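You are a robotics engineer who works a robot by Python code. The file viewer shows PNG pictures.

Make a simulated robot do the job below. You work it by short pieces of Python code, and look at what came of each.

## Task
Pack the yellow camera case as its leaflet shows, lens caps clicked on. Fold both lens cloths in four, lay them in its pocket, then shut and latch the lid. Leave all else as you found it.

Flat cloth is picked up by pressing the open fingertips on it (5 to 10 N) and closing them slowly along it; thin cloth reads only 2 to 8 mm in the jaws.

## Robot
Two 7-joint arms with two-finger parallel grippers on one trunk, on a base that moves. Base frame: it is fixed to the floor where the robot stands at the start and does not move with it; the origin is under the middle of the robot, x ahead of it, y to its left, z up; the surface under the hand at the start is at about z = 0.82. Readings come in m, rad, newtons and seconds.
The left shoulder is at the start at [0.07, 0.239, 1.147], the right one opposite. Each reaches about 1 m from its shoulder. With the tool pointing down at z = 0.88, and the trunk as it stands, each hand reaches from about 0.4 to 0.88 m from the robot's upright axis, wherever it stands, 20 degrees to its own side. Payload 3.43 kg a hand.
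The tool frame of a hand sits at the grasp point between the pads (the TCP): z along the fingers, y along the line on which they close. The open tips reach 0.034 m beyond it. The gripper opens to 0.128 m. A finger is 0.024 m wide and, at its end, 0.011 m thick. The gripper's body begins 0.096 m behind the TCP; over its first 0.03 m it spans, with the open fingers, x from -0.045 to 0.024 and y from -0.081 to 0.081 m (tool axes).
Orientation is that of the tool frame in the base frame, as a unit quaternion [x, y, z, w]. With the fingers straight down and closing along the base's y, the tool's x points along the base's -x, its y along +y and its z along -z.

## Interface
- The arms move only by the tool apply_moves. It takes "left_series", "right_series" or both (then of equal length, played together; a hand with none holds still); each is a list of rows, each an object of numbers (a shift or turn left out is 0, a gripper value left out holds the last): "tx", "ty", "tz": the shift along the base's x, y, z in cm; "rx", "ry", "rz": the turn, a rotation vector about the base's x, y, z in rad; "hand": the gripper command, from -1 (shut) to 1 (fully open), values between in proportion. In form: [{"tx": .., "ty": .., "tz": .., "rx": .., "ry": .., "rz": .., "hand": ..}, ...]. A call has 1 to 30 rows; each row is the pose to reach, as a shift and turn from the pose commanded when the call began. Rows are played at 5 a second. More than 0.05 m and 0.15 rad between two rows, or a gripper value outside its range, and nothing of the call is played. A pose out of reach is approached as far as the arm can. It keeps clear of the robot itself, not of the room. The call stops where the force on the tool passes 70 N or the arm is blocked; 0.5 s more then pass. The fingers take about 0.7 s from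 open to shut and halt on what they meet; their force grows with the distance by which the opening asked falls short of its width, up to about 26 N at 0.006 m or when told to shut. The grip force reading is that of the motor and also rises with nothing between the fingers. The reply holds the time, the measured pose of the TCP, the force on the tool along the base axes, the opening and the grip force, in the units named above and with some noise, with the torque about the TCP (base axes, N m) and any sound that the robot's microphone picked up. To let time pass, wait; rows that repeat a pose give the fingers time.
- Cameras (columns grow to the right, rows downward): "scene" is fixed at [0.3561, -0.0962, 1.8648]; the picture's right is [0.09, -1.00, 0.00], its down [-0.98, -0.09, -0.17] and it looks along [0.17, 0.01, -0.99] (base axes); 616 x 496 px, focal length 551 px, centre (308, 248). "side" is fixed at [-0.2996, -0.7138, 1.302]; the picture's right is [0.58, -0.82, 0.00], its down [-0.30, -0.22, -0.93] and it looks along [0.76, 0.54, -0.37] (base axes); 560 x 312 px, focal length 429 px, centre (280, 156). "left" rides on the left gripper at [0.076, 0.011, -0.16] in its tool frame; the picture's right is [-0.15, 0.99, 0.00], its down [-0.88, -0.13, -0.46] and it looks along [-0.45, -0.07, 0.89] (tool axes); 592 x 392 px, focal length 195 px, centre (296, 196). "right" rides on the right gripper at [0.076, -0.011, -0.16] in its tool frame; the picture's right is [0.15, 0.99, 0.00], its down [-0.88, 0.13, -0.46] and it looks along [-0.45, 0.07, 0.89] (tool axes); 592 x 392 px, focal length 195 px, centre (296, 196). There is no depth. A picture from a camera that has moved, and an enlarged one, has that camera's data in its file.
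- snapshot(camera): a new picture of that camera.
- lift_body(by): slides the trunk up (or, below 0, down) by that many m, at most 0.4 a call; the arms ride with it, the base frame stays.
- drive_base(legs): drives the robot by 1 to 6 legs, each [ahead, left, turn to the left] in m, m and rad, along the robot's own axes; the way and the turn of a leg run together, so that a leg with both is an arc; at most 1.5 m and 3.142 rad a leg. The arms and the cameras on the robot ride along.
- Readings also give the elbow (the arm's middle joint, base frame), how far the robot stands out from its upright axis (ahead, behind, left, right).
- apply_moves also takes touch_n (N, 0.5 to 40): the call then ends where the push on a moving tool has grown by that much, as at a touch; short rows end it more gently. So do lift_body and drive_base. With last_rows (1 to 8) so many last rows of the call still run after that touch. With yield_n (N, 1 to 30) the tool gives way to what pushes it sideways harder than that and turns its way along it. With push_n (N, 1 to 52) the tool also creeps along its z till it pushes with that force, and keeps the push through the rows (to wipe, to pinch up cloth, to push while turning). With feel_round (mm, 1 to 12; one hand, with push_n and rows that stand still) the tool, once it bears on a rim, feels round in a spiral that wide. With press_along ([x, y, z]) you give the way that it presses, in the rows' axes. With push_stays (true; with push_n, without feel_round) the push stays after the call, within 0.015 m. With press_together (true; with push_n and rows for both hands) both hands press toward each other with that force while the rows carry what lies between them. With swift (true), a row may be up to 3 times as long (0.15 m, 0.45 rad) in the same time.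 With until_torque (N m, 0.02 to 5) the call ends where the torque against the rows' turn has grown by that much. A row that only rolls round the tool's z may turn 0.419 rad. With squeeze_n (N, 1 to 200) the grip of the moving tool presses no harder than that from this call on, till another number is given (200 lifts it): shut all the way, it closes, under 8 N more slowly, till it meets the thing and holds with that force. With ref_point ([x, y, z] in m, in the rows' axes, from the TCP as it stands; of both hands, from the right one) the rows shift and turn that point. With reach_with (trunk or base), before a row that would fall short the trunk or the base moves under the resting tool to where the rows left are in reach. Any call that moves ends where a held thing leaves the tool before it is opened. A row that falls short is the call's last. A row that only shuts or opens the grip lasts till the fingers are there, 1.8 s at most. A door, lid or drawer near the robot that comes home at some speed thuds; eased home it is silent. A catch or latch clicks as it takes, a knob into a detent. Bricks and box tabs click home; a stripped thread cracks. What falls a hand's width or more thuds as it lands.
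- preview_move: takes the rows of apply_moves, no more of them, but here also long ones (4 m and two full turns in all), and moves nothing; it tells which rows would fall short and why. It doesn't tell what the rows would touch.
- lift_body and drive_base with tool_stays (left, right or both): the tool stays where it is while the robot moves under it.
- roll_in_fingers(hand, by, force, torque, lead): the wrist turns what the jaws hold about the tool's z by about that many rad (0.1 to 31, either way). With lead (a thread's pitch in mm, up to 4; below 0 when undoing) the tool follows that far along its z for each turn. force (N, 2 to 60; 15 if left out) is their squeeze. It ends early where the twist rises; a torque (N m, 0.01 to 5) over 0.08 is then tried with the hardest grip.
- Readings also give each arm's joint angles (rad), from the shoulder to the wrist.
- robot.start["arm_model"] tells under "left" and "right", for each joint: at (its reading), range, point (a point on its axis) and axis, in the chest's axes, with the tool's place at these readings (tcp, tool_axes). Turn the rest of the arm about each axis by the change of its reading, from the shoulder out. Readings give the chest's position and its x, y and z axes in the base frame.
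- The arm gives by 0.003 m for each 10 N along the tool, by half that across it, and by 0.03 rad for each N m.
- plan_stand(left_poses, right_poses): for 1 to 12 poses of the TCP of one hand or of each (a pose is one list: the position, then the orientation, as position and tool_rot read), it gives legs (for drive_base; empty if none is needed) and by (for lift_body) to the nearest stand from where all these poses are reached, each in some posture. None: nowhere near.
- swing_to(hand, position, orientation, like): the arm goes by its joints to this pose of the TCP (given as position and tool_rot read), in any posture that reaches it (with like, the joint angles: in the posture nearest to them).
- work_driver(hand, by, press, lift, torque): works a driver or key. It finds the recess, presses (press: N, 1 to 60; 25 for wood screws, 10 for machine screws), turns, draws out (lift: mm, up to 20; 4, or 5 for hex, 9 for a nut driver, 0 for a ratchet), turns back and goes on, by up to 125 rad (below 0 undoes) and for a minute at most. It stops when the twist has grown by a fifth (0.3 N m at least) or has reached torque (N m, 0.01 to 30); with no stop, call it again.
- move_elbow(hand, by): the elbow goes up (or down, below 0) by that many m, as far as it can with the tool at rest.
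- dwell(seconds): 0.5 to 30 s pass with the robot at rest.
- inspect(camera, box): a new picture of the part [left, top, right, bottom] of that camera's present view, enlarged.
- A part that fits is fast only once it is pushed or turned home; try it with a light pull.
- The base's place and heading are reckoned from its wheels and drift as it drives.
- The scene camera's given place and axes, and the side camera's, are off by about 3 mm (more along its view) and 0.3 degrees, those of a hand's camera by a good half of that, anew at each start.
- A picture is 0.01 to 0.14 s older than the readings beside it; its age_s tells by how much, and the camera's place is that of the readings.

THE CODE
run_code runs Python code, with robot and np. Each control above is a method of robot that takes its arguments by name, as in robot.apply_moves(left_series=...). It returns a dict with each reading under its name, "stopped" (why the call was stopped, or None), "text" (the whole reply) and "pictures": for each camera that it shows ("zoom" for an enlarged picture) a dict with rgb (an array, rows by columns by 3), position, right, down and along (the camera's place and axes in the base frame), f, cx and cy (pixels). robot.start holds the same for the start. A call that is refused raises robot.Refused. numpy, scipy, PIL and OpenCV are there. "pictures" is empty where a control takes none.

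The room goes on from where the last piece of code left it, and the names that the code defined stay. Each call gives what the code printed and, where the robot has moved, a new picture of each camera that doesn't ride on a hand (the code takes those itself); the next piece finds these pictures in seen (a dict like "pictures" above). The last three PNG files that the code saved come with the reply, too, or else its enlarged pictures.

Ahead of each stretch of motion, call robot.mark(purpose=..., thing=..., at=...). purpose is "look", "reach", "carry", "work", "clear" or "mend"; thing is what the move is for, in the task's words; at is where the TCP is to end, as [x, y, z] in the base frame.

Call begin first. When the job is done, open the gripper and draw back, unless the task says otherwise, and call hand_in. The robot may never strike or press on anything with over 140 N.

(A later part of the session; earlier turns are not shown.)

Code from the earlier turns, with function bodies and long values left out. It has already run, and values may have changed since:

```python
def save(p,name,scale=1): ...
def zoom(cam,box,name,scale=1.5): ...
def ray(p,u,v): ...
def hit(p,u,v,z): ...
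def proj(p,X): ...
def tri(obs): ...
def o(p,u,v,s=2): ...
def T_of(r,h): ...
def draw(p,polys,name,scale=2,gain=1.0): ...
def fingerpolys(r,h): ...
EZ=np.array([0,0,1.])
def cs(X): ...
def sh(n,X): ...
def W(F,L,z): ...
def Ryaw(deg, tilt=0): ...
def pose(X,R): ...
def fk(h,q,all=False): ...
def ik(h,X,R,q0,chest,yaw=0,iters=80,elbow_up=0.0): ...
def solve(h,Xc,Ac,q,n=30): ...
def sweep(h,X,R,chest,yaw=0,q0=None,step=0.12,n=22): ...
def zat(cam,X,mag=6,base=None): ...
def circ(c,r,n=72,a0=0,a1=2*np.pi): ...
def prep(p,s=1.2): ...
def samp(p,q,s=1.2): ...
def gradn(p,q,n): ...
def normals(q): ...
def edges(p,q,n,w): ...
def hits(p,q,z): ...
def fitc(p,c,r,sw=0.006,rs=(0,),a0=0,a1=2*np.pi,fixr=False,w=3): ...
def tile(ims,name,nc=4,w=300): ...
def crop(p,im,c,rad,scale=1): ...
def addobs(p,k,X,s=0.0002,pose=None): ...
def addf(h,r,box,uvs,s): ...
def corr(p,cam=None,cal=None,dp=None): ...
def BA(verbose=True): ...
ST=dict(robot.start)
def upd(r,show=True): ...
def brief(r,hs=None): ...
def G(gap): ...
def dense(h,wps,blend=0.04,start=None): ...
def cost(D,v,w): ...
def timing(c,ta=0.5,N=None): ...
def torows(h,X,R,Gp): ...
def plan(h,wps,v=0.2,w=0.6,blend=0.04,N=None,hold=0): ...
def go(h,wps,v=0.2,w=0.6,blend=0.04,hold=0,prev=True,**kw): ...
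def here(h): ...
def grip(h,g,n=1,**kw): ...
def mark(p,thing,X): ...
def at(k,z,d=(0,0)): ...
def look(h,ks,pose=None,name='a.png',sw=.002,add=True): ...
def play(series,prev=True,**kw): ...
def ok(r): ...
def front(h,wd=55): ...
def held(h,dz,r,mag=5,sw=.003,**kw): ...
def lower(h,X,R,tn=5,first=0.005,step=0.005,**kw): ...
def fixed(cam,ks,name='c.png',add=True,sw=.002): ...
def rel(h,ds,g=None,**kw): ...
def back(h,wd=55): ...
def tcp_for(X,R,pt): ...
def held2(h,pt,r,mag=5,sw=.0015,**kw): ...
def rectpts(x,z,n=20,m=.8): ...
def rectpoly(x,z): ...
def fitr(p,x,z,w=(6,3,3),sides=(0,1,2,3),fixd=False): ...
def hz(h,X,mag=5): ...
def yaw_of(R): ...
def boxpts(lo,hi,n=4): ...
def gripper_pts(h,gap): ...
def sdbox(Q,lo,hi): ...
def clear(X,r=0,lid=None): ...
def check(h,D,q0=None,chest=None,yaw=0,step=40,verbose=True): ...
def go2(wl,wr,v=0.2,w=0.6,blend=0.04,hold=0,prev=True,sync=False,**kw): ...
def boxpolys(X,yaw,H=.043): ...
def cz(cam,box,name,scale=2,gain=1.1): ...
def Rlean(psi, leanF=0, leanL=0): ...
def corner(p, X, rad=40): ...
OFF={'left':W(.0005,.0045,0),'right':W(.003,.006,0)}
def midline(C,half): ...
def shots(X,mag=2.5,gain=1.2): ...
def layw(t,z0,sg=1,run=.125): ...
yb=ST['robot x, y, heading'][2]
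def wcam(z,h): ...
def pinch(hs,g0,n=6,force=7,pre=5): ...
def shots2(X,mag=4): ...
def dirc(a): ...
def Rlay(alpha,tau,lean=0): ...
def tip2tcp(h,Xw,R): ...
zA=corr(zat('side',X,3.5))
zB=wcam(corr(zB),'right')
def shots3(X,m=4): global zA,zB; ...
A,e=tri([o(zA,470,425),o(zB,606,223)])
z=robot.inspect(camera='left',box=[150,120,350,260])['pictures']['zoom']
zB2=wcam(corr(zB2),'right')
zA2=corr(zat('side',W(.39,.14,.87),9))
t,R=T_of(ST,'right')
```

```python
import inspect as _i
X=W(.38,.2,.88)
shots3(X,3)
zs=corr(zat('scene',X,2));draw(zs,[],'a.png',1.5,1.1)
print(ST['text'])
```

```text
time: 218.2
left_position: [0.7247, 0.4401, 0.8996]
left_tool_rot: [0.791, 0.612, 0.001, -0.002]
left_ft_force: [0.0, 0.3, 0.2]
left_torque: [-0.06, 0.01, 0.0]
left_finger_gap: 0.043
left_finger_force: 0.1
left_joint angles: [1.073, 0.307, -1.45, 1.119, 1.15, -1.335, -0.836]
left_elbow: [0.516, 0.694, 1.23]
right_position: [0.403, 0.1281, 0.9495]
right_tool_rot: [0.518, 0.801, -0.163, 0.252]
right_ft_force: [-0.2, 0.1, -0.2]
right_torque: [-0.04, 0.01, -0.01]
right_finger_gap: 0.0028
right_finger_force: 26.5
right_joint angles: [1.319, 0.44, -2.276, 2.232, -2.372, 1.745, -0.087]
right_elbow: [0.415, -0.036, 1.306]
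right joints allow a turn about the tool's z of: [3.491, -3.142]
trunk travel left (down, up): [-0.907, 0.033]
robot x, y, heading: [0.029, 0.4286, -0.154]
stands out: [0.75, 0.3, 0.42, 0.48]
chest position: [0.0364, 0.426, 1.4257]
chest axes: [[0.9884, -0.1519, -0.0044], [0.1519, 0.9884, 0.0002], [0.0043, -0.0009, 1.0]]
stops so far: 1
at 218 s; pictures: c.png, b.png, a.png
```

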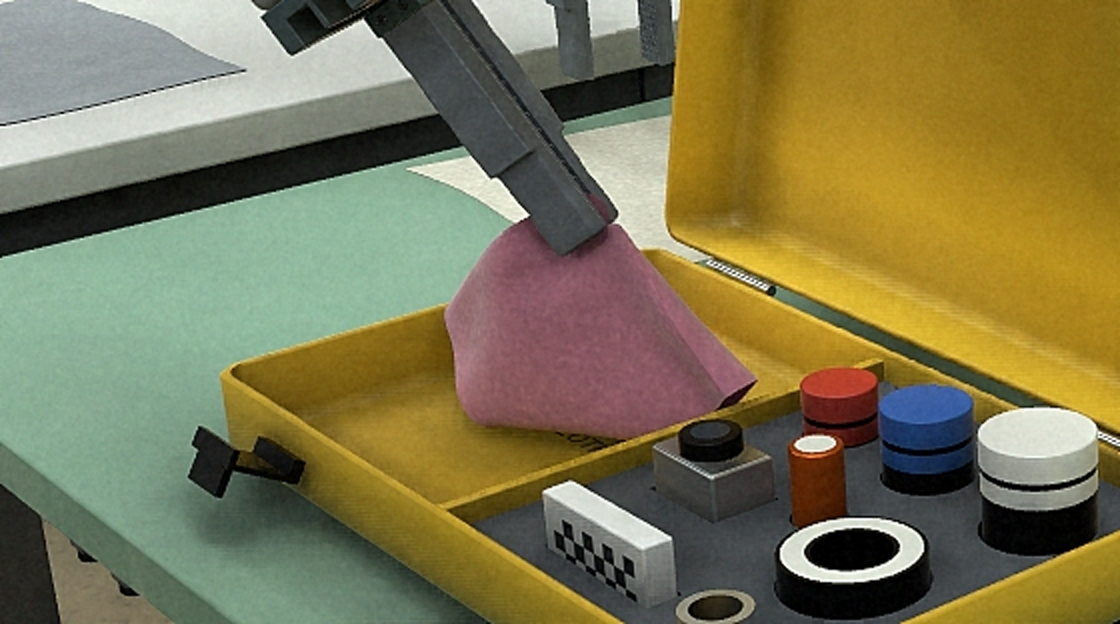

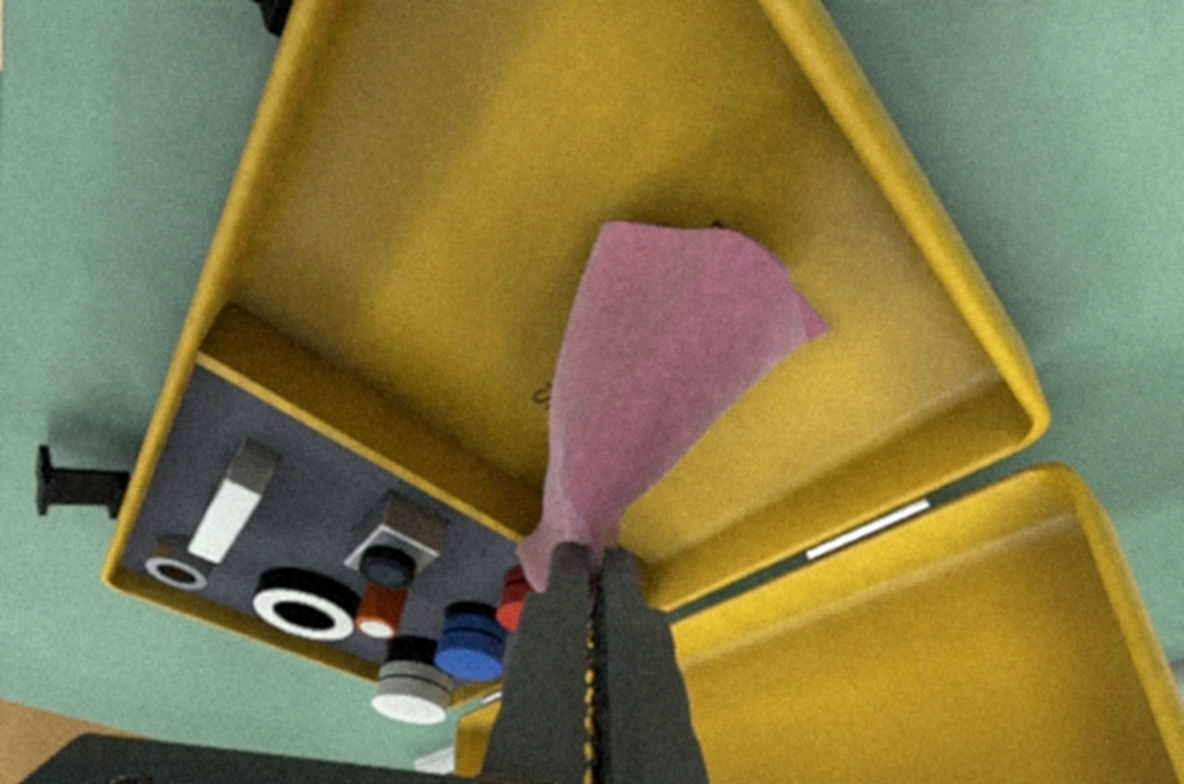

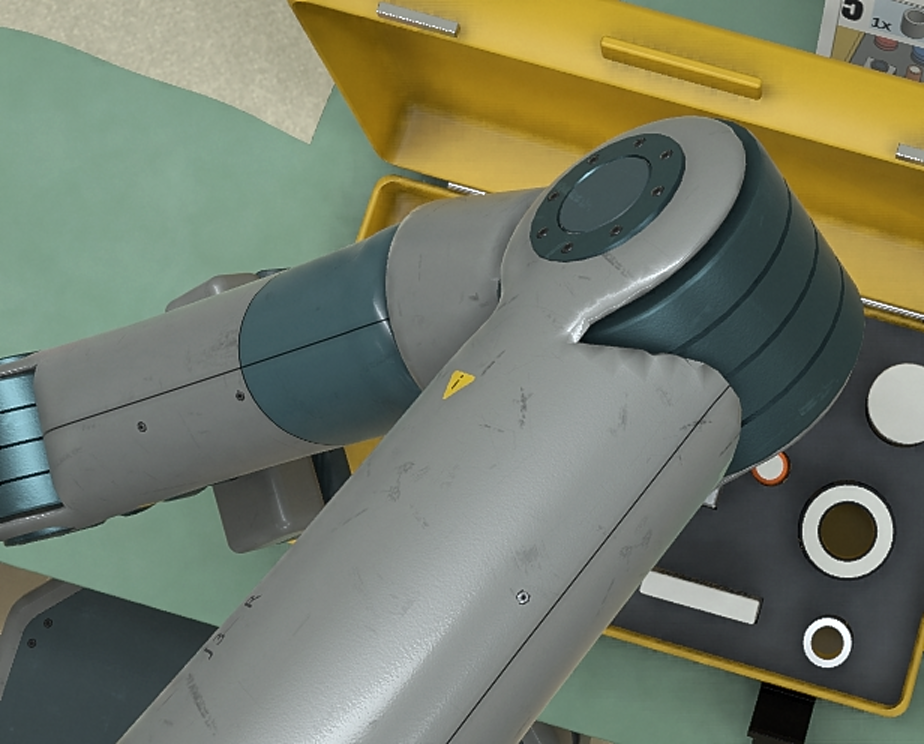

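```python
def TP(F,L,z,al,tau=35,lean=0,bl=.03,g=None,h='right'):
    R=Rlay(al,tau,lean);return (tip2tcp(h,W(F,L,z),R),R,g,bl)
wA=[TP(.385,.215,1.01,135),TP(.39,.33,1.025,158),TP(.395,.405,.995,163,bl=.025),TP(.395,.365,.935,163),TP(.395,.28,.905,160)]
wB=[TP(.385,.215,.897,152),TP(.352,.168,.88,143),TP(.307,.132,.846,135,33,-8)]
check('right',dense('right',wA+wB),yaw=yb)
go('right',wA+wB,v=.12,prev='only')
# tractrix of the free corner
P=np.array([(.395,.405,.995),(.395,.365,.935),(.395,.28,.905),(.385,.215,.897),(.352,.168,.88),(.307,.132,.846)])
Q=np.concatenate([np.linspace(P[i],P[i+1],50) for i in range(len(P)-1)]);t=np.array([.37,.42])
for k,p in enumerate(Q):
    dz=p[2]-.83;l=np.sqrt(max(.158**2-dz**2,1e-4))*.97;d=t-p[:2]
    if np.linalg.norm(d)>l: t=p[:2]+d/np.linalg.norm(d)*l
    if k%25==24: print(np.round(p,3),np.round(t,3),round(np.degrees(np.arctan2(*(t-p[:2])[::-1]))))
```

```text
right {'hand-case': (-0.023, 8.0)} q end [ 1.13  0.54 -2.56  2.28 -2.93  1.69  0.  ] elbow [ 0.36 -0.07  1.24] margin [ 1.47  0.43  0.01  0.1  -0.07  0.19  2.58]
28 rows: right hand would fall short: row 27, 28 (row 27: joint 3, 5 at its end (1 is at the shoulder); short by 0.009 m and 0.017 rad; another posture of the arm reaches the last pose; with reach_with the robot looks for a place from which the rows are in reach)
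[0.395 0.385 0.966] [0.389 0.408] 105
[0.395 0.365 0.935] [0.389 0.408] 98
[0.395 0.323 0.92 ] [0.389 0.408] 94
[0.395 0.28  0.905] [0.389 0.408] 93
[0.39  0.248 0.901] [0.389 0.385] 90
[0.385 0.215 0.897] [0.389 0.354] 88
[0.369 0.192 0.889] [0.387 0.333] 83
[0.352 0.168 0.88 ] [0.383 0.31 ] 78
[0.33  0.15  0.863] [0.378 0.292] 71
[0.307 0.132 0.846] [0.37  0.271] 66
at 218 s; pictures: scene, side
```

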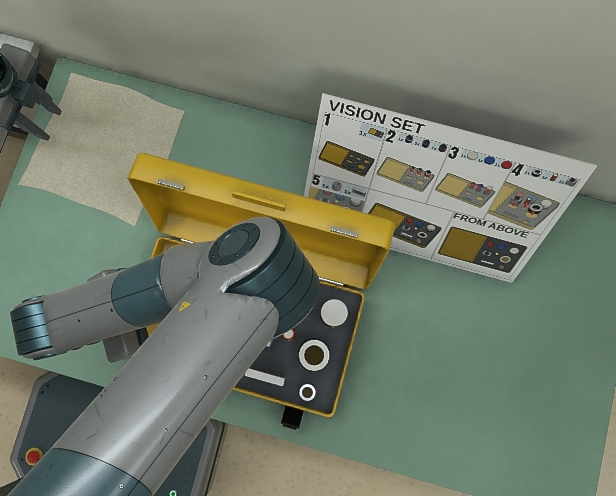

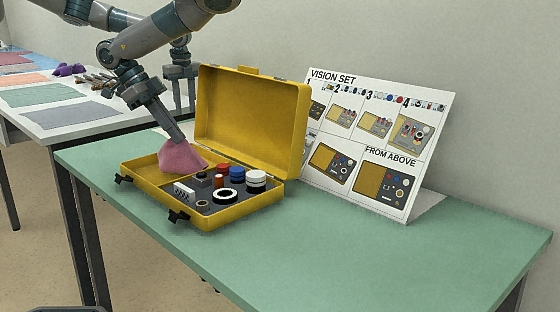

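```python
wB=[TP(.385,.215,.90,150),TP(.35,.16,.885,136),TP(.305,.133,.846,125,33,-8)]
go('right',wA+wB,v=.12,prev='only')
mark('mend','pink lens cloth',wB[-1][0])
r=go('right',wA,v=.13);ok(r)
shots3(W(.39,.33,.87),3)
```

```text
29 rows: every row is in reach
t=222.8 stop=None | r [0.4264 0.2197 0.9339] F[-0.7  0.1 -0.3] gap 0.0028 g 26 q[ 1.34  0.23 -2.44  2.25 -2.65  1.65 -0.37] el[0.45 0.04 1.31]
   > right joints allow a turn about the tool's z of: [3.84, -2.618]
   > stops so far: 1
at 223 s; pictures: scene, side, c.png, b.png
```

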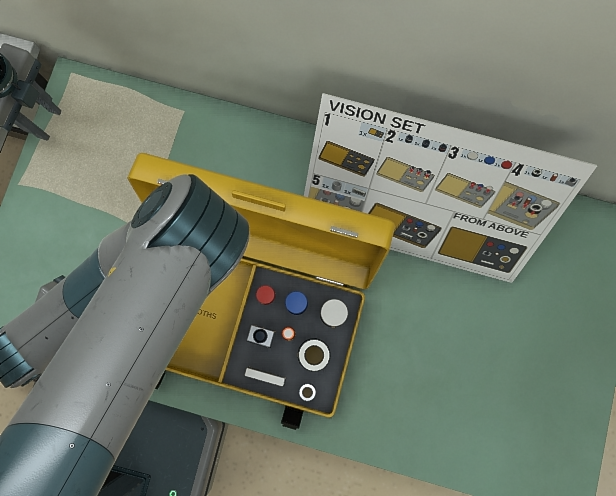

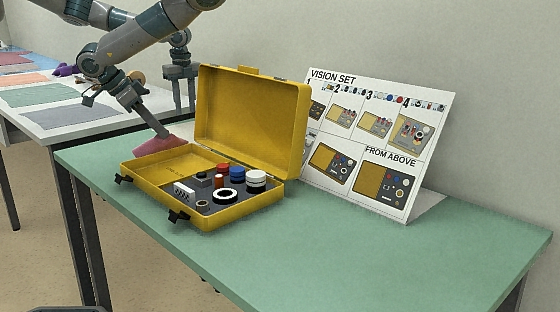

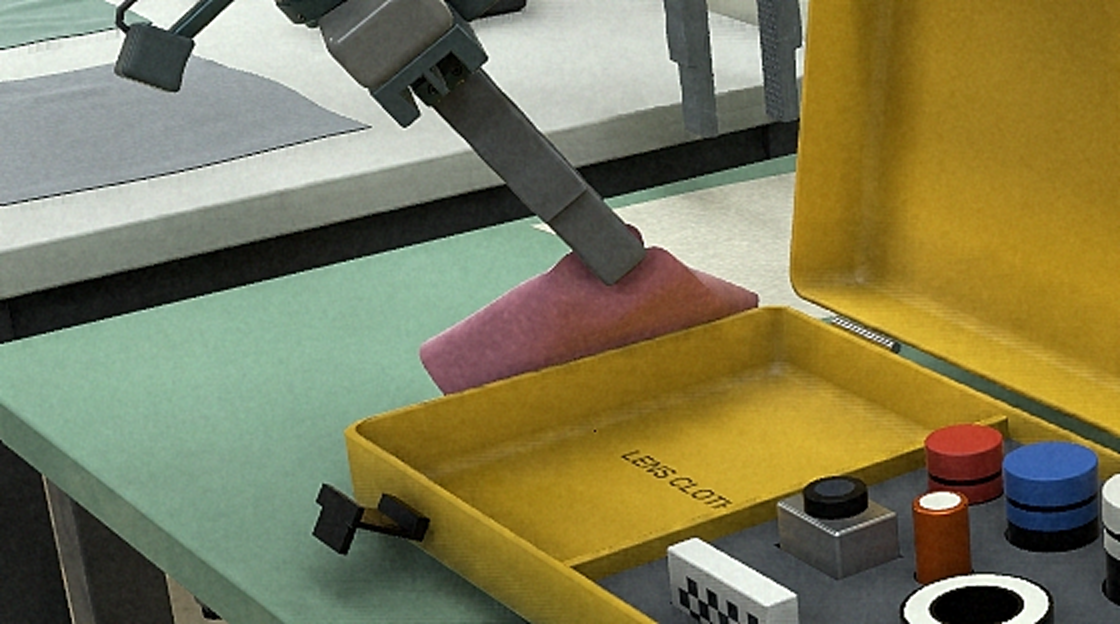

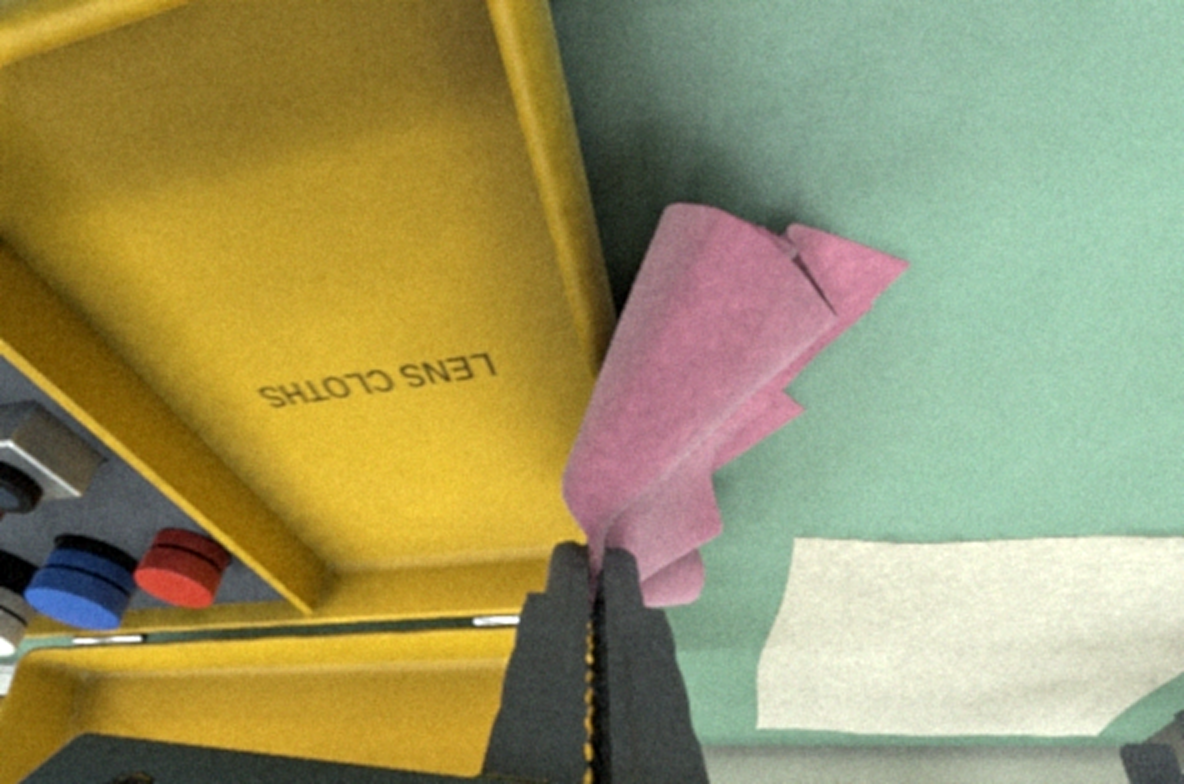

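```python
z=robot.inspect(camera='right',box=[270,45,410,195])['pictures']['zoom'];z['cam']='right';zB=wcam(corr(z),'right');draw(zB,[],'b.png',2,1.2);print(zB['rgb'].shape)
b=robot.snapshot(camera='left')['pictures']['left'];draw(b,[],'a.png',2,1.2)
zA=corr(zat('side',W(.39,.33,.87),6));draw(zA,[],'c.png',2,1.2)
```

```text
(392, 592, 3)
at 223 s; pictures: b.png, a.png, c.png
```

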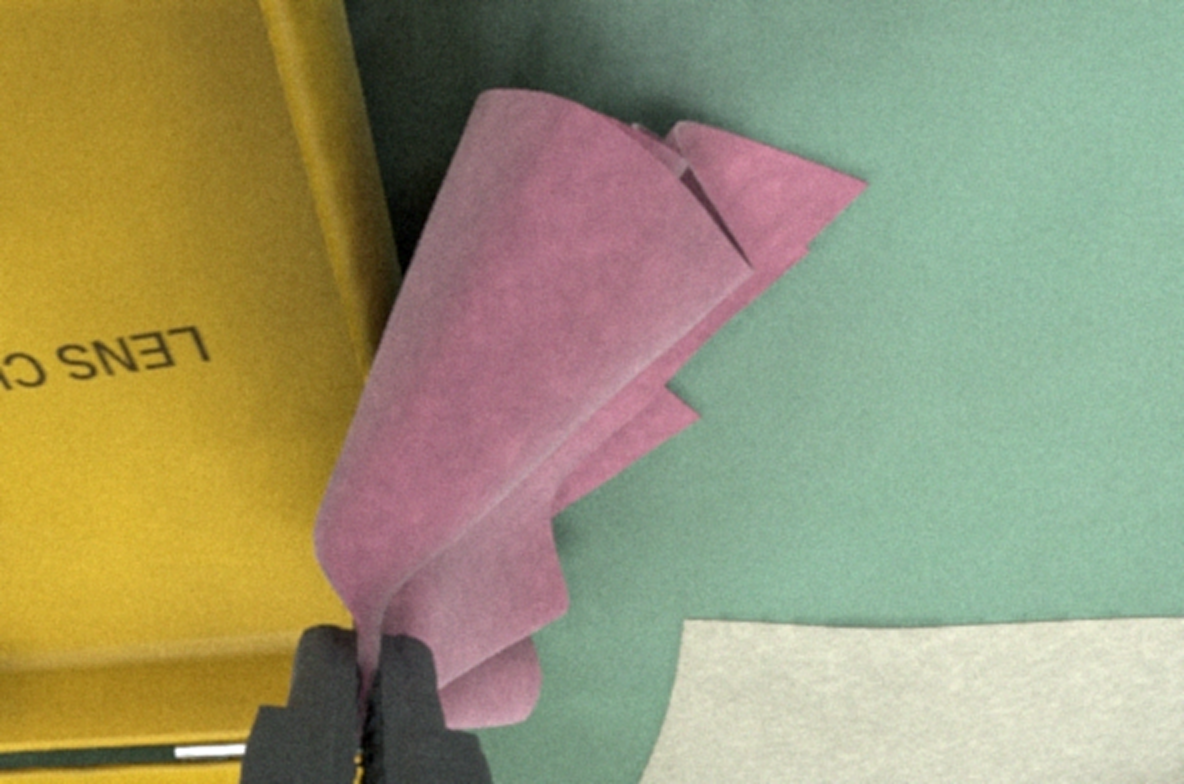

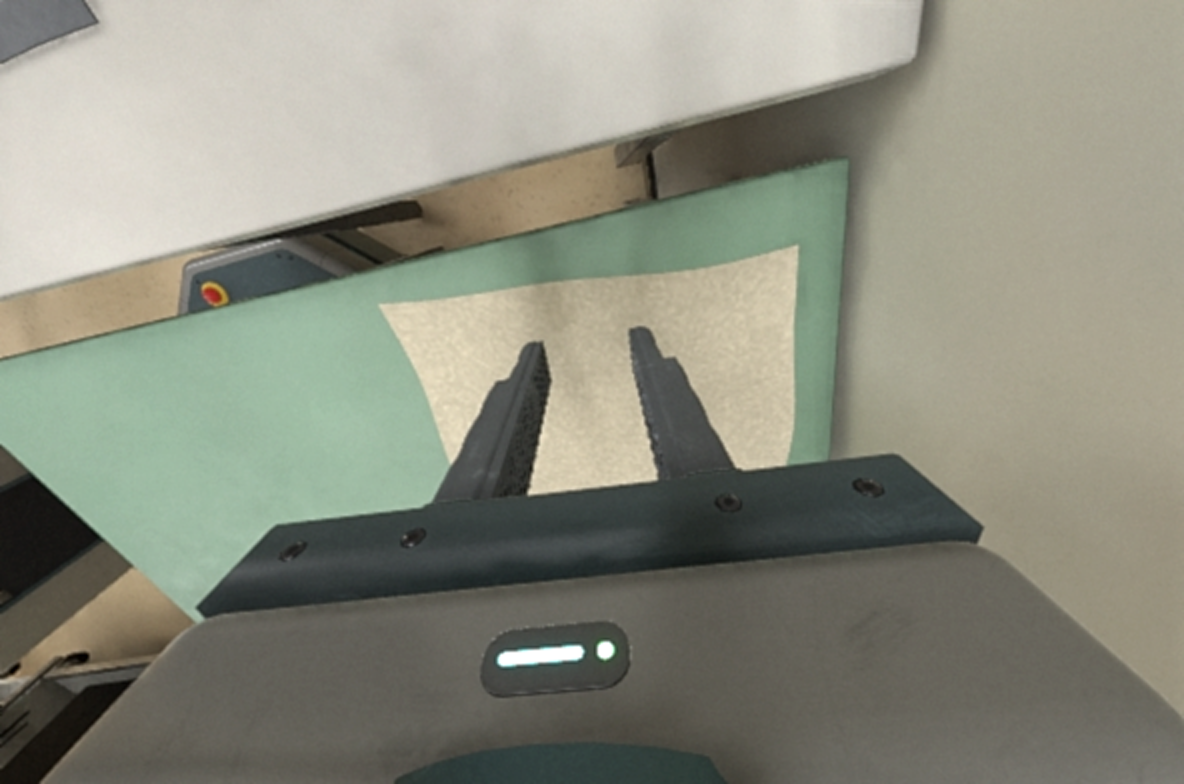

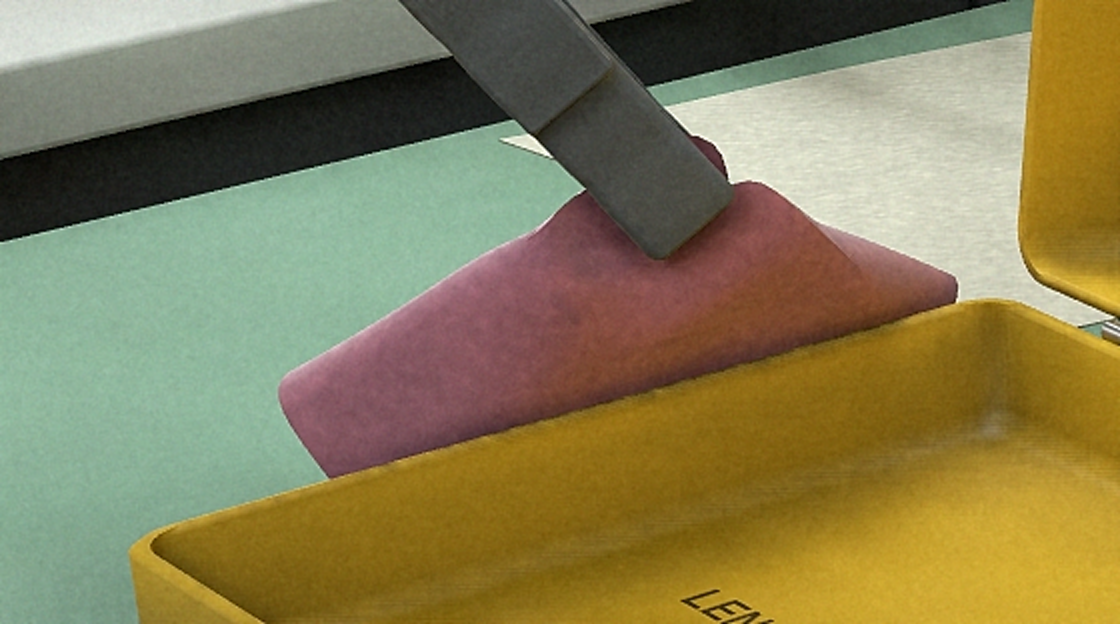

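```python
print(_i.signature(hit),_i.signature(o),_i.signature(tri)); print('cam',np.round(cs(np.array(zB['position'])),3))
pts={'A':(480,93),'B':(752,267),'C':(680,123),'cornerU':(868,183),'cornerU2':(808,248),'cornerL':(700,415),'endU':(567,608),'endL':(535,715),'D':(635,125),'E':(685,170)}
for k,(u,v) in pts.items():
    print(k,[tuple(np.round(cs(hit(zB,u/2,v/2,z))[:2],3)) for z in(.822,.84,.86,.88)])
polys=[]
for k in('A','B','C','endU','endL'):
    u,v=pts[k];print(k,[tuple(np.round(np.array(proj(zA,hit(zB,u/2,v/2,z)))*2).astype(int)) for z in(.822,.84,.85,.86,.87,.88,.89)])
```

```text
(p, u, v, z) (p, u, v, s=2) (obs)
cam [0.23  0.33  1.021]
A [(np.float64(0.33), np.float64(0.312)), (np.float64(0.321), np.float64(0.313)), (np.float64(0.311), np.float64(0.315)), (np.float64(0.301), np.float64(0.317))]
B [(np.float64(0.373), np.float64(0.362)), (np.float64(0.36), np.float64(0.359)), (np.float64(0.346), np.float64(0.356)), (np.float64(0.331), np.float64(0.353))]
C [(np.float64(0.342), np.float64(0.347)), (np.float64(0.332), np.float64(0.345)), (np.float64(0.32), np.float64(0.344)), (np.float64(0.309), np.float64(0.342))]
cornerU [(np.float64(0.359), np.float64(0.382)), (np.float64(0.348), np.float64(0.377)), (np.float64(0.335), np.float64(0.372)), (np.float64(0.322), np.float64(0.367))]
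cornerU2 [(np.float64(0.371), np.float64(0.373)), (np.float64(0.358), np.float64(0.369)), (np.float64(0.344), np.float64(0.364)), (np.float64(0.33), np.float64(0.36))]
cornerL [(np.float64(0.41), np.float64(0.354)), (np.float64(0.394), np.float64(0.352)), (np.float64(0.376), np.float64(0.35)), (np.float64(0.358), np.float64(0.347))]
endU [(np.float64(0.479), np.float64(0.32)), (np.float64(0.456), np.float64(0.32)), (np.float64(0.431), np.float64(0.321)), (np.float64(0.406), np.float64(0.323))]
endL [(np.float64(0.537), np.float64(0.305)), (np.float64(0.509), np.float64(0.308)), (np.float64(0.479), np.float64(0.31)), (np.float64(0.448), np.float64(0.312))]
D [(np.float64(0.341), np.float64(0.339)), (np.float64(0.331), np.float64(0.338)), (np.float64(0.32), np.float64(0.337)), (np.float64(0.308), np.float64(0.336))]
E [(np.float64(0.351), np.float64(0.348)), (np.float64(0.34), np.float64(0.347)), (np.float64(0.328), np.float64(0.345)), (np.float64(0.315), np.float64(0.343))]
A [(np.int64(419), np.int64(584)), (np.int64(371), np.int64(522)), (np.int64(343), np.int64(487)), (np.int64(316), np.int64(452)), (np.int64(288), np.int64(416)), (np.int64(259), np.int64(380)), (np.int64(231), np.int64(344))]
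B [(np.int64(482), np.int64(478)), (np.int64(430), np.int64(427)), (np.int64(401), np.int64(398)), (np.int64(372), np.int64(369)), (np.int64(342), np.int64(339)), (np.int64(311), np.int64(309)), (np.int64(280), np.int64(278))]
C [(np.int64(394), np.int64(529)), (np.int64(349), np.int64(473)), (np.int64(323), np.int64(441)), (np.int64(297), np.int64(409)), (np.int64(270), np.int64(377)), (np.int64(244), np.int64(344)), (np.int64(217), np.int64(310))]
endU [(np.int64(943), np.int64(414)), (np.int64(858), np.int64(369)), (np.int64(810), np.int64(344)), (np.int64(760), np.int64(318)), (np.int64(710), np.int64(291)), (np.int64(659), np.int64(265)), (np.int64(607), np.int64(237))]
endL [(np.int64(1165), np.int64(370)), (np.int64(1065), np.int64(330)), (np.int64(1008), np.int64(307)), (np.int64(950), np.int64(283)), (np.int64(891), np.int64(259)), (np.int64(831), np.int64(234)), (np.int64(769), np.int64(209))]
at 223 s; pictures: none, as the robot has not moved
```

```python
r=go('right',[TP(.392,.24,.893,158),TP(.38,.19,.886,152)],v=.08);ok(r)
def shots4(X,box=[250,35,450,205],m=5):
    global zA,zB
    z=robot.inspect(camera='right',box=box)['pictures']['zoom'];z['cam']='right';zB=wcam(corr(z),'right');draw(zB,[],'b.png',2,1.2)
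    zA=corr(zat('side',X,m));draw(zA,[],'c.png',2,1.2)
shots4(W(.38,.25,.87))
```

```text
t=225.0 stop=None | r [0.3968 0.1347 0.9131] F[ 0.   0.4 -0.6] gap 0.0028 g 26 q[ 1.25  0.47 -2.43  2.27 -2.78  1.68 -0.4 ] el[ 0.4  -0.05  1.28]
   > right joints allow a turn about the tool's z of: [3.665, -2.618]
   > stops so far: 1
at 225 s; pictures: scene, side, b.png, c.png
```

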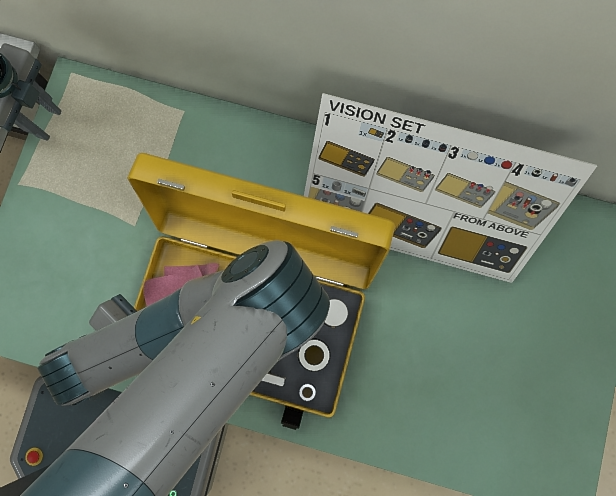

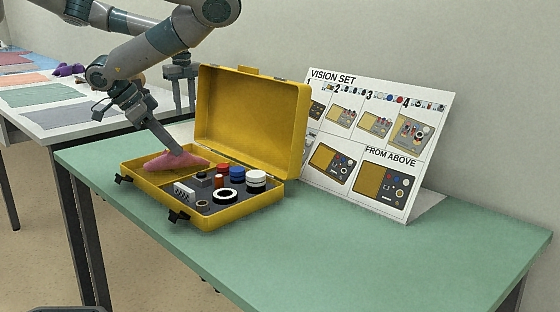

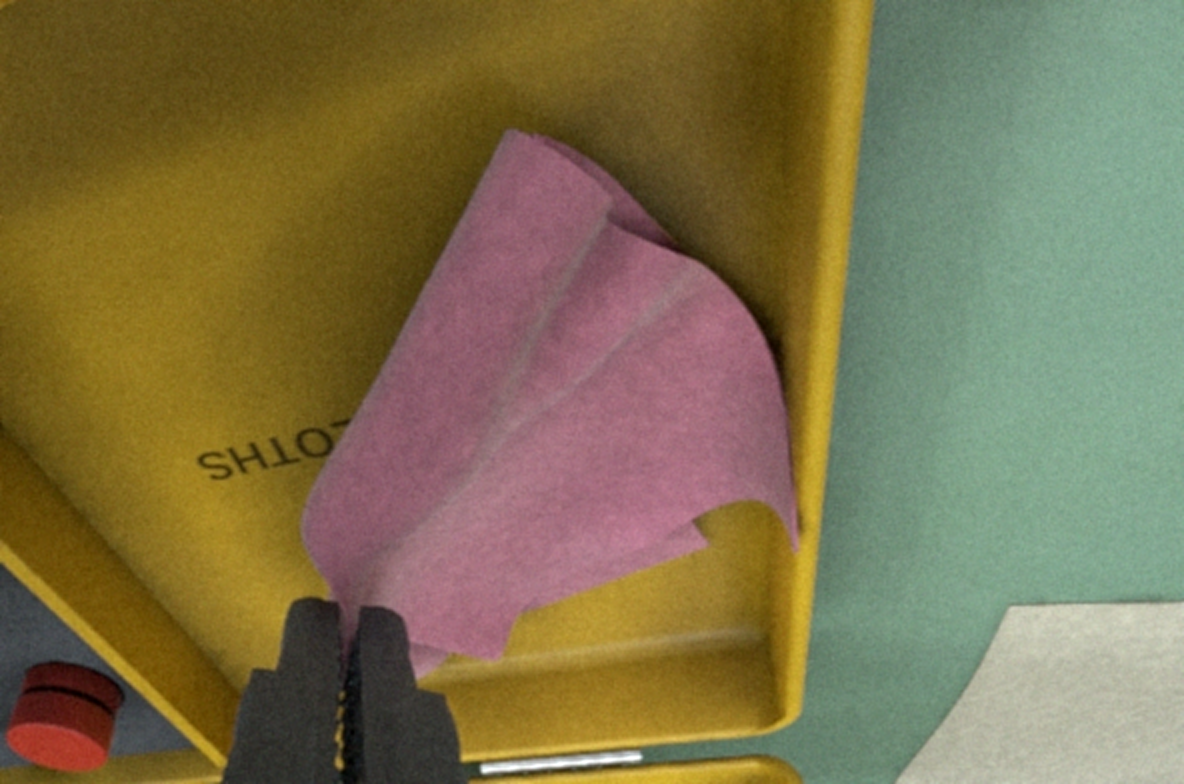

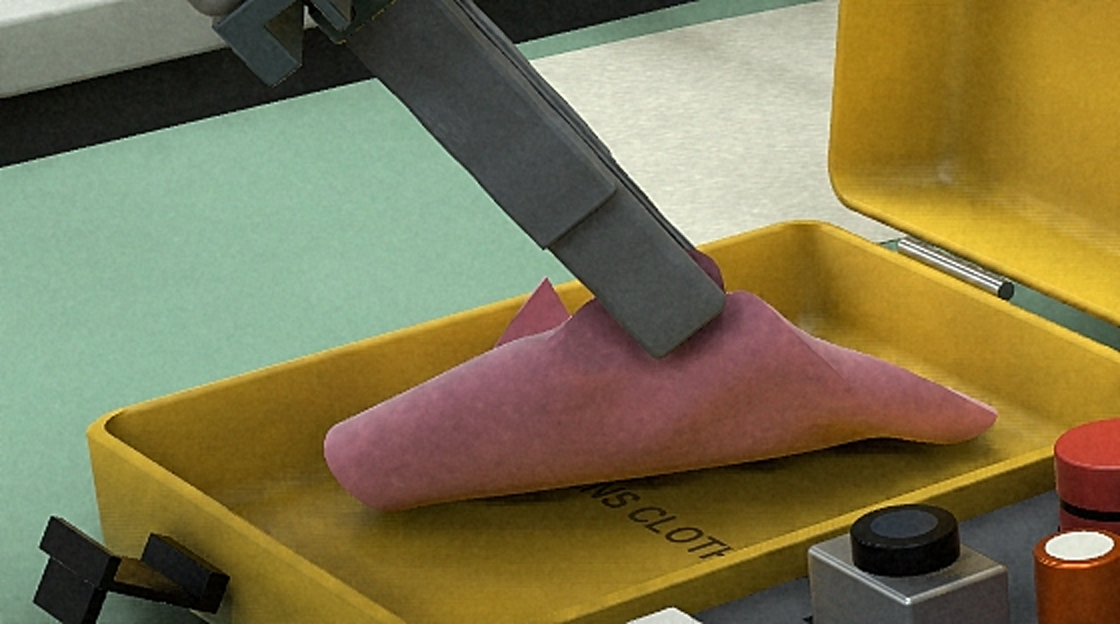

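```python
def pr(p,pts,zs=(.83,.84,.85,.86)):
    for k,(u,v) in pts.items(): print(k,[[float(a) for a in np.round(cs(hit(p,u/2,v/2,z))[:2],3)] for z in zs])
pr(zB,{'ridge':(512,130),'cU':(797,552),'cL':(708,545),'endU':(500,658),'endL':(420,675),'bend':(740,500)})
for nm,a,b in(('cU',(797,552),(547,278)),('ridge',(512,130),(326,445))):
    print(nm,tri([o(zB,*a),o(zA,*b)]))
zs=corr(zat('scene',W(.39,.23,.84),5));draw(zs,[],'a.png',1.6,1.2)
```

```text
ridge [[0.31, 0.244], [0.305, 0.245], [0.3, 0.246], [0.295, 0.247]]
cU [[0.438, 0.294], [0.425, 0.292], [0.413, 0.29], [0.4, 0.288]]
cL [[0.429, 0.272], [0.417, 0.271], [0.405, 0.271], [0.393, 0.27]]
endU [[0.47, 0.206], [0.455, 0.209], [0.441, 0.213], [0.426, 0.216]]
endL [[0.474, 0.177], [0.459, 0.182], [0.444, 0.187], [0.429, 0.192]]
bend [[0.414, 0.28], [0.403, 0.279], [0.391, 0.278], [0.38, 0.277]]
cU (array([0.4358, 0.2108, 0.8675]), [0.3, 0.3])
ridge (array([0.3381, 0.1876, 0.855 ]), [1.0, 1.0])
at 225 s; pictures: a.png
```

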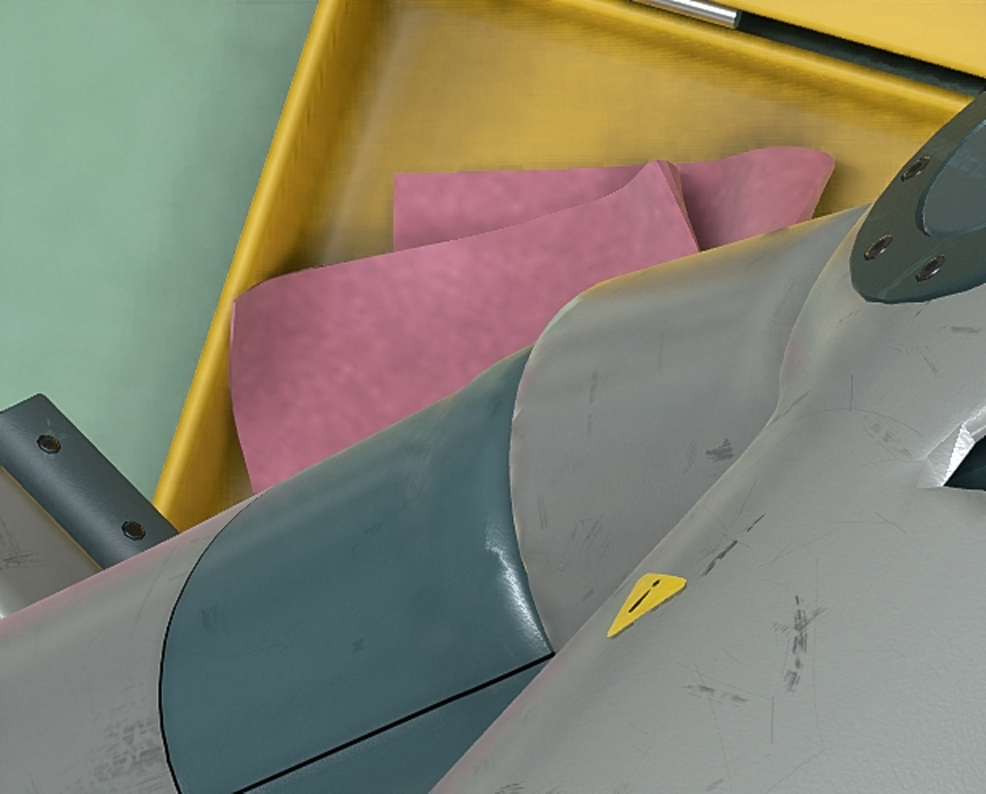

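```python
wB=[TP(.345,.155,.872,137),TP(.303,.133,.847,125,33,-8)]
r=go('right',wB,v=.07);ok(r)
shots4(W(.36,.19,.84),[250,35,450,205])
```

```text
t=227.7 stop=None | r [0.315  0.0964 0.8756] F[-0.1  0.6  0.5] gap 0.0028 g 26 q[ 1.03  0.61 -2.34  2.27 -2.85  1.78 -0.01] el[ 0.33 -0.09  1.22]
   > right joints allow a turn about the tool's z of: [2.967, -3.142]
   > stops so far: 1
at 228 s; pictures: scene, side, b.png, c.png
```

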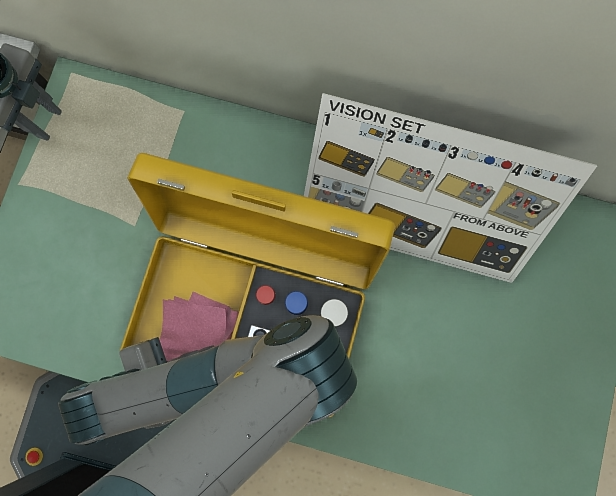

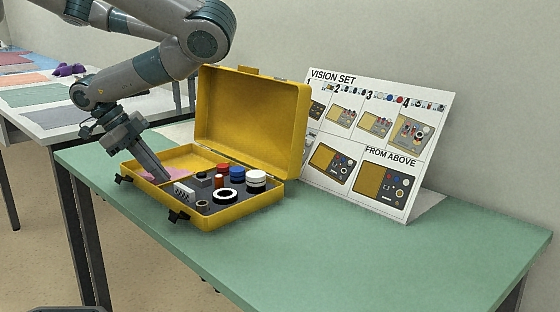

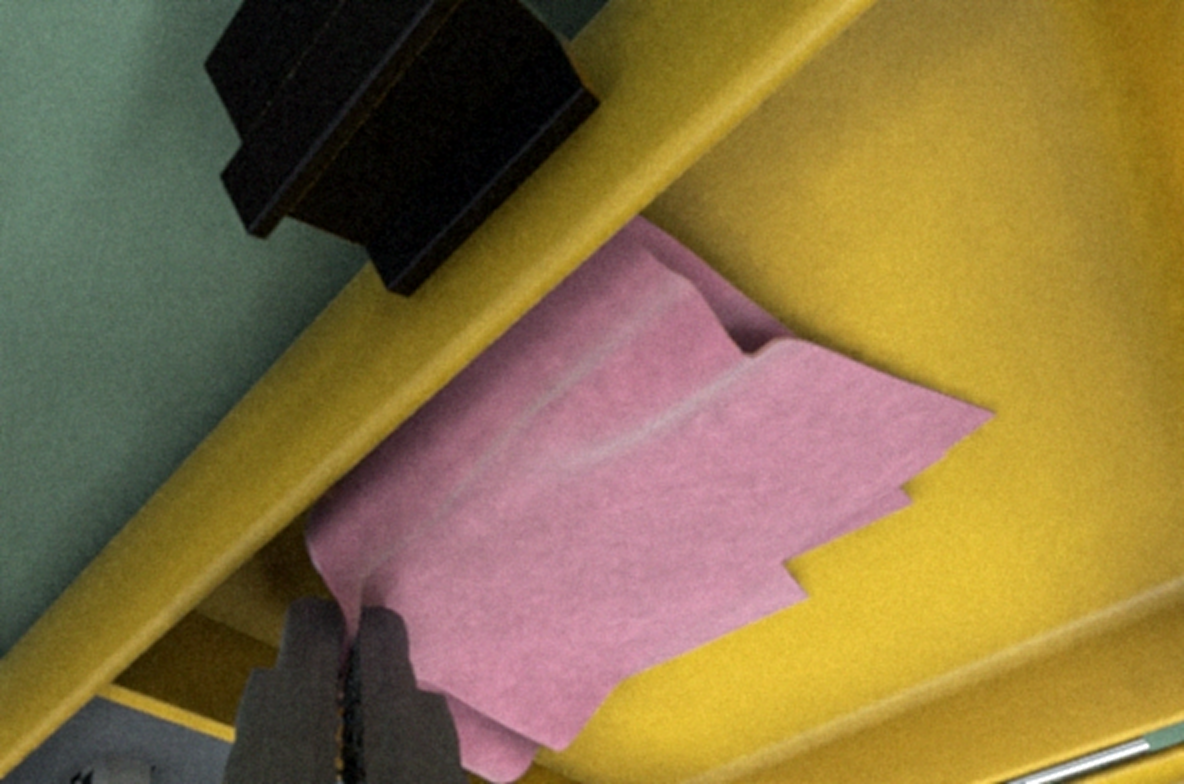

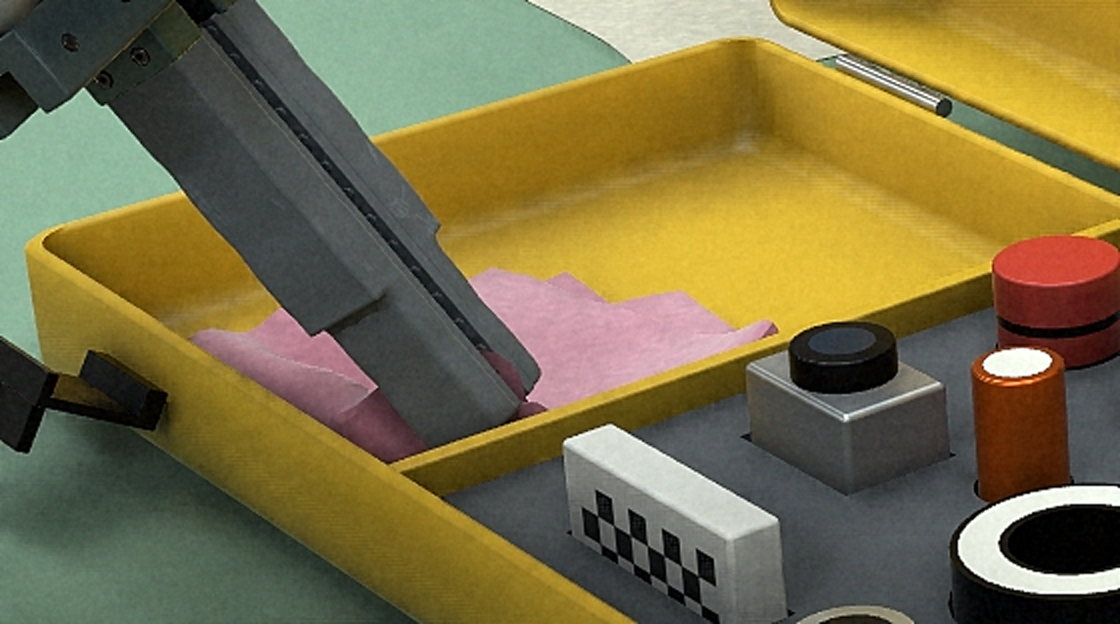

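```python
pr(zB,{'c1':(997,412),'c2':(950,452),'c3':(910,503),'c4':(808,597),'endU':(560,750),'endL':(515,783),'ridge':(642,218),'w1':(690,280),'w2':(790,338)},(.83,.835,.845))
zs=corr(zat('scene',W(.36,.19,.84),4.5));draw(zs,[],'a.png',1.6,1.2)
```

```text
c1 [[0.37, 0.257], [0.363, 0.257], [0.35, 0.256]]
c2 [[0.374, 0.247], [0.367, 0.247], [0.354, 0.248]]
c3 [[0.384, 0.236], [0.377, 0.236], [0.362, 0.238]]
c4 [[0.399, 0.206], [0.391, 0.208], [0.376, 0.212]]
endU [[0.413, 0.119], [0.405, 0.124], [0.388, 0.134]]
endL [[0.42, 0.095], [0.411, 0.101], [0.394, 0.113]]
ridge [[0.28, 0.232], [0.277, 0.233], [0.27, 0.235]]
w1 [[0.296, 0.231], [0.292, 0.232], [0.284, 0.234]]
w2 [[0.32, 0.237], [0.315, 0.238], [0.306, 0.239]]
at 228 s; pictures: a.png
```

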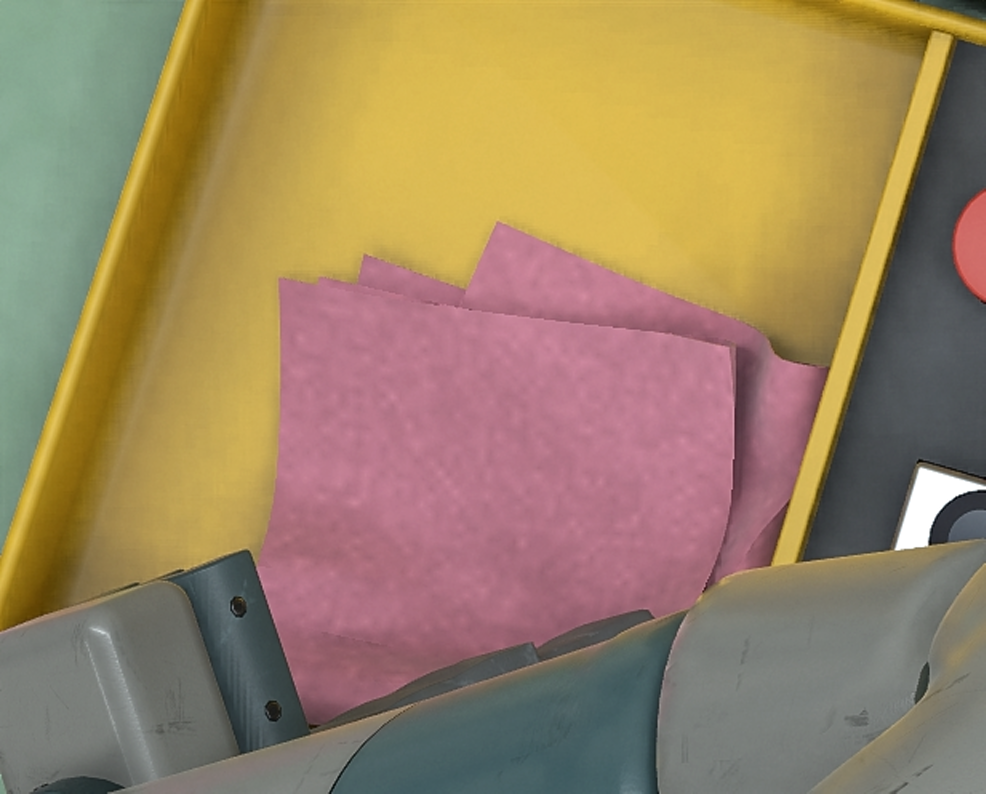

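```python
t,R=T_of(ST,'right');ax=-R.apply([0,0,1])
w1=[(t+W(0,0,.002),R,G(.016),.001),(t+ax*.035+W(.003,.003,.008),R,G(.018),.015),TP(.335,.21,.905,115,8,0,g=G(.018))]
check('right',dense('right',w1),yaw=yb)
mark('clear','pink lens cloth',w1[-1][0])
r=go('right',w1,v=.12);ok(r)
shots4(W(.35,.19,.84),[176,40,416,240])
```

```text
right {'hand-case': (-0.022, 0.0)} q end [ 1.24  0.72 -2.05  2.27 -2.28  1.37 -0.24] elbow [ 0.34 -0.12  1.3 ] margin [1.73 0.99 0.22 0.14 0.01 0.13 2.77]
t=230.5 stop=None | r [0.3705 0.1551 0.9393] F[-0.2  0.1  0.4] gap 0.0177 g 0 q[ 1.24  0.71 -2.05  2.28 -2.28  1.39 -0.22] el[ 0.34 -0.12  1.3 ]
   > right joints allow a turn about the tool's z of: [3.84, -2.967]
   > stops so far: 1
at 231 s; pictures: scene, side, b.png, c.png
```

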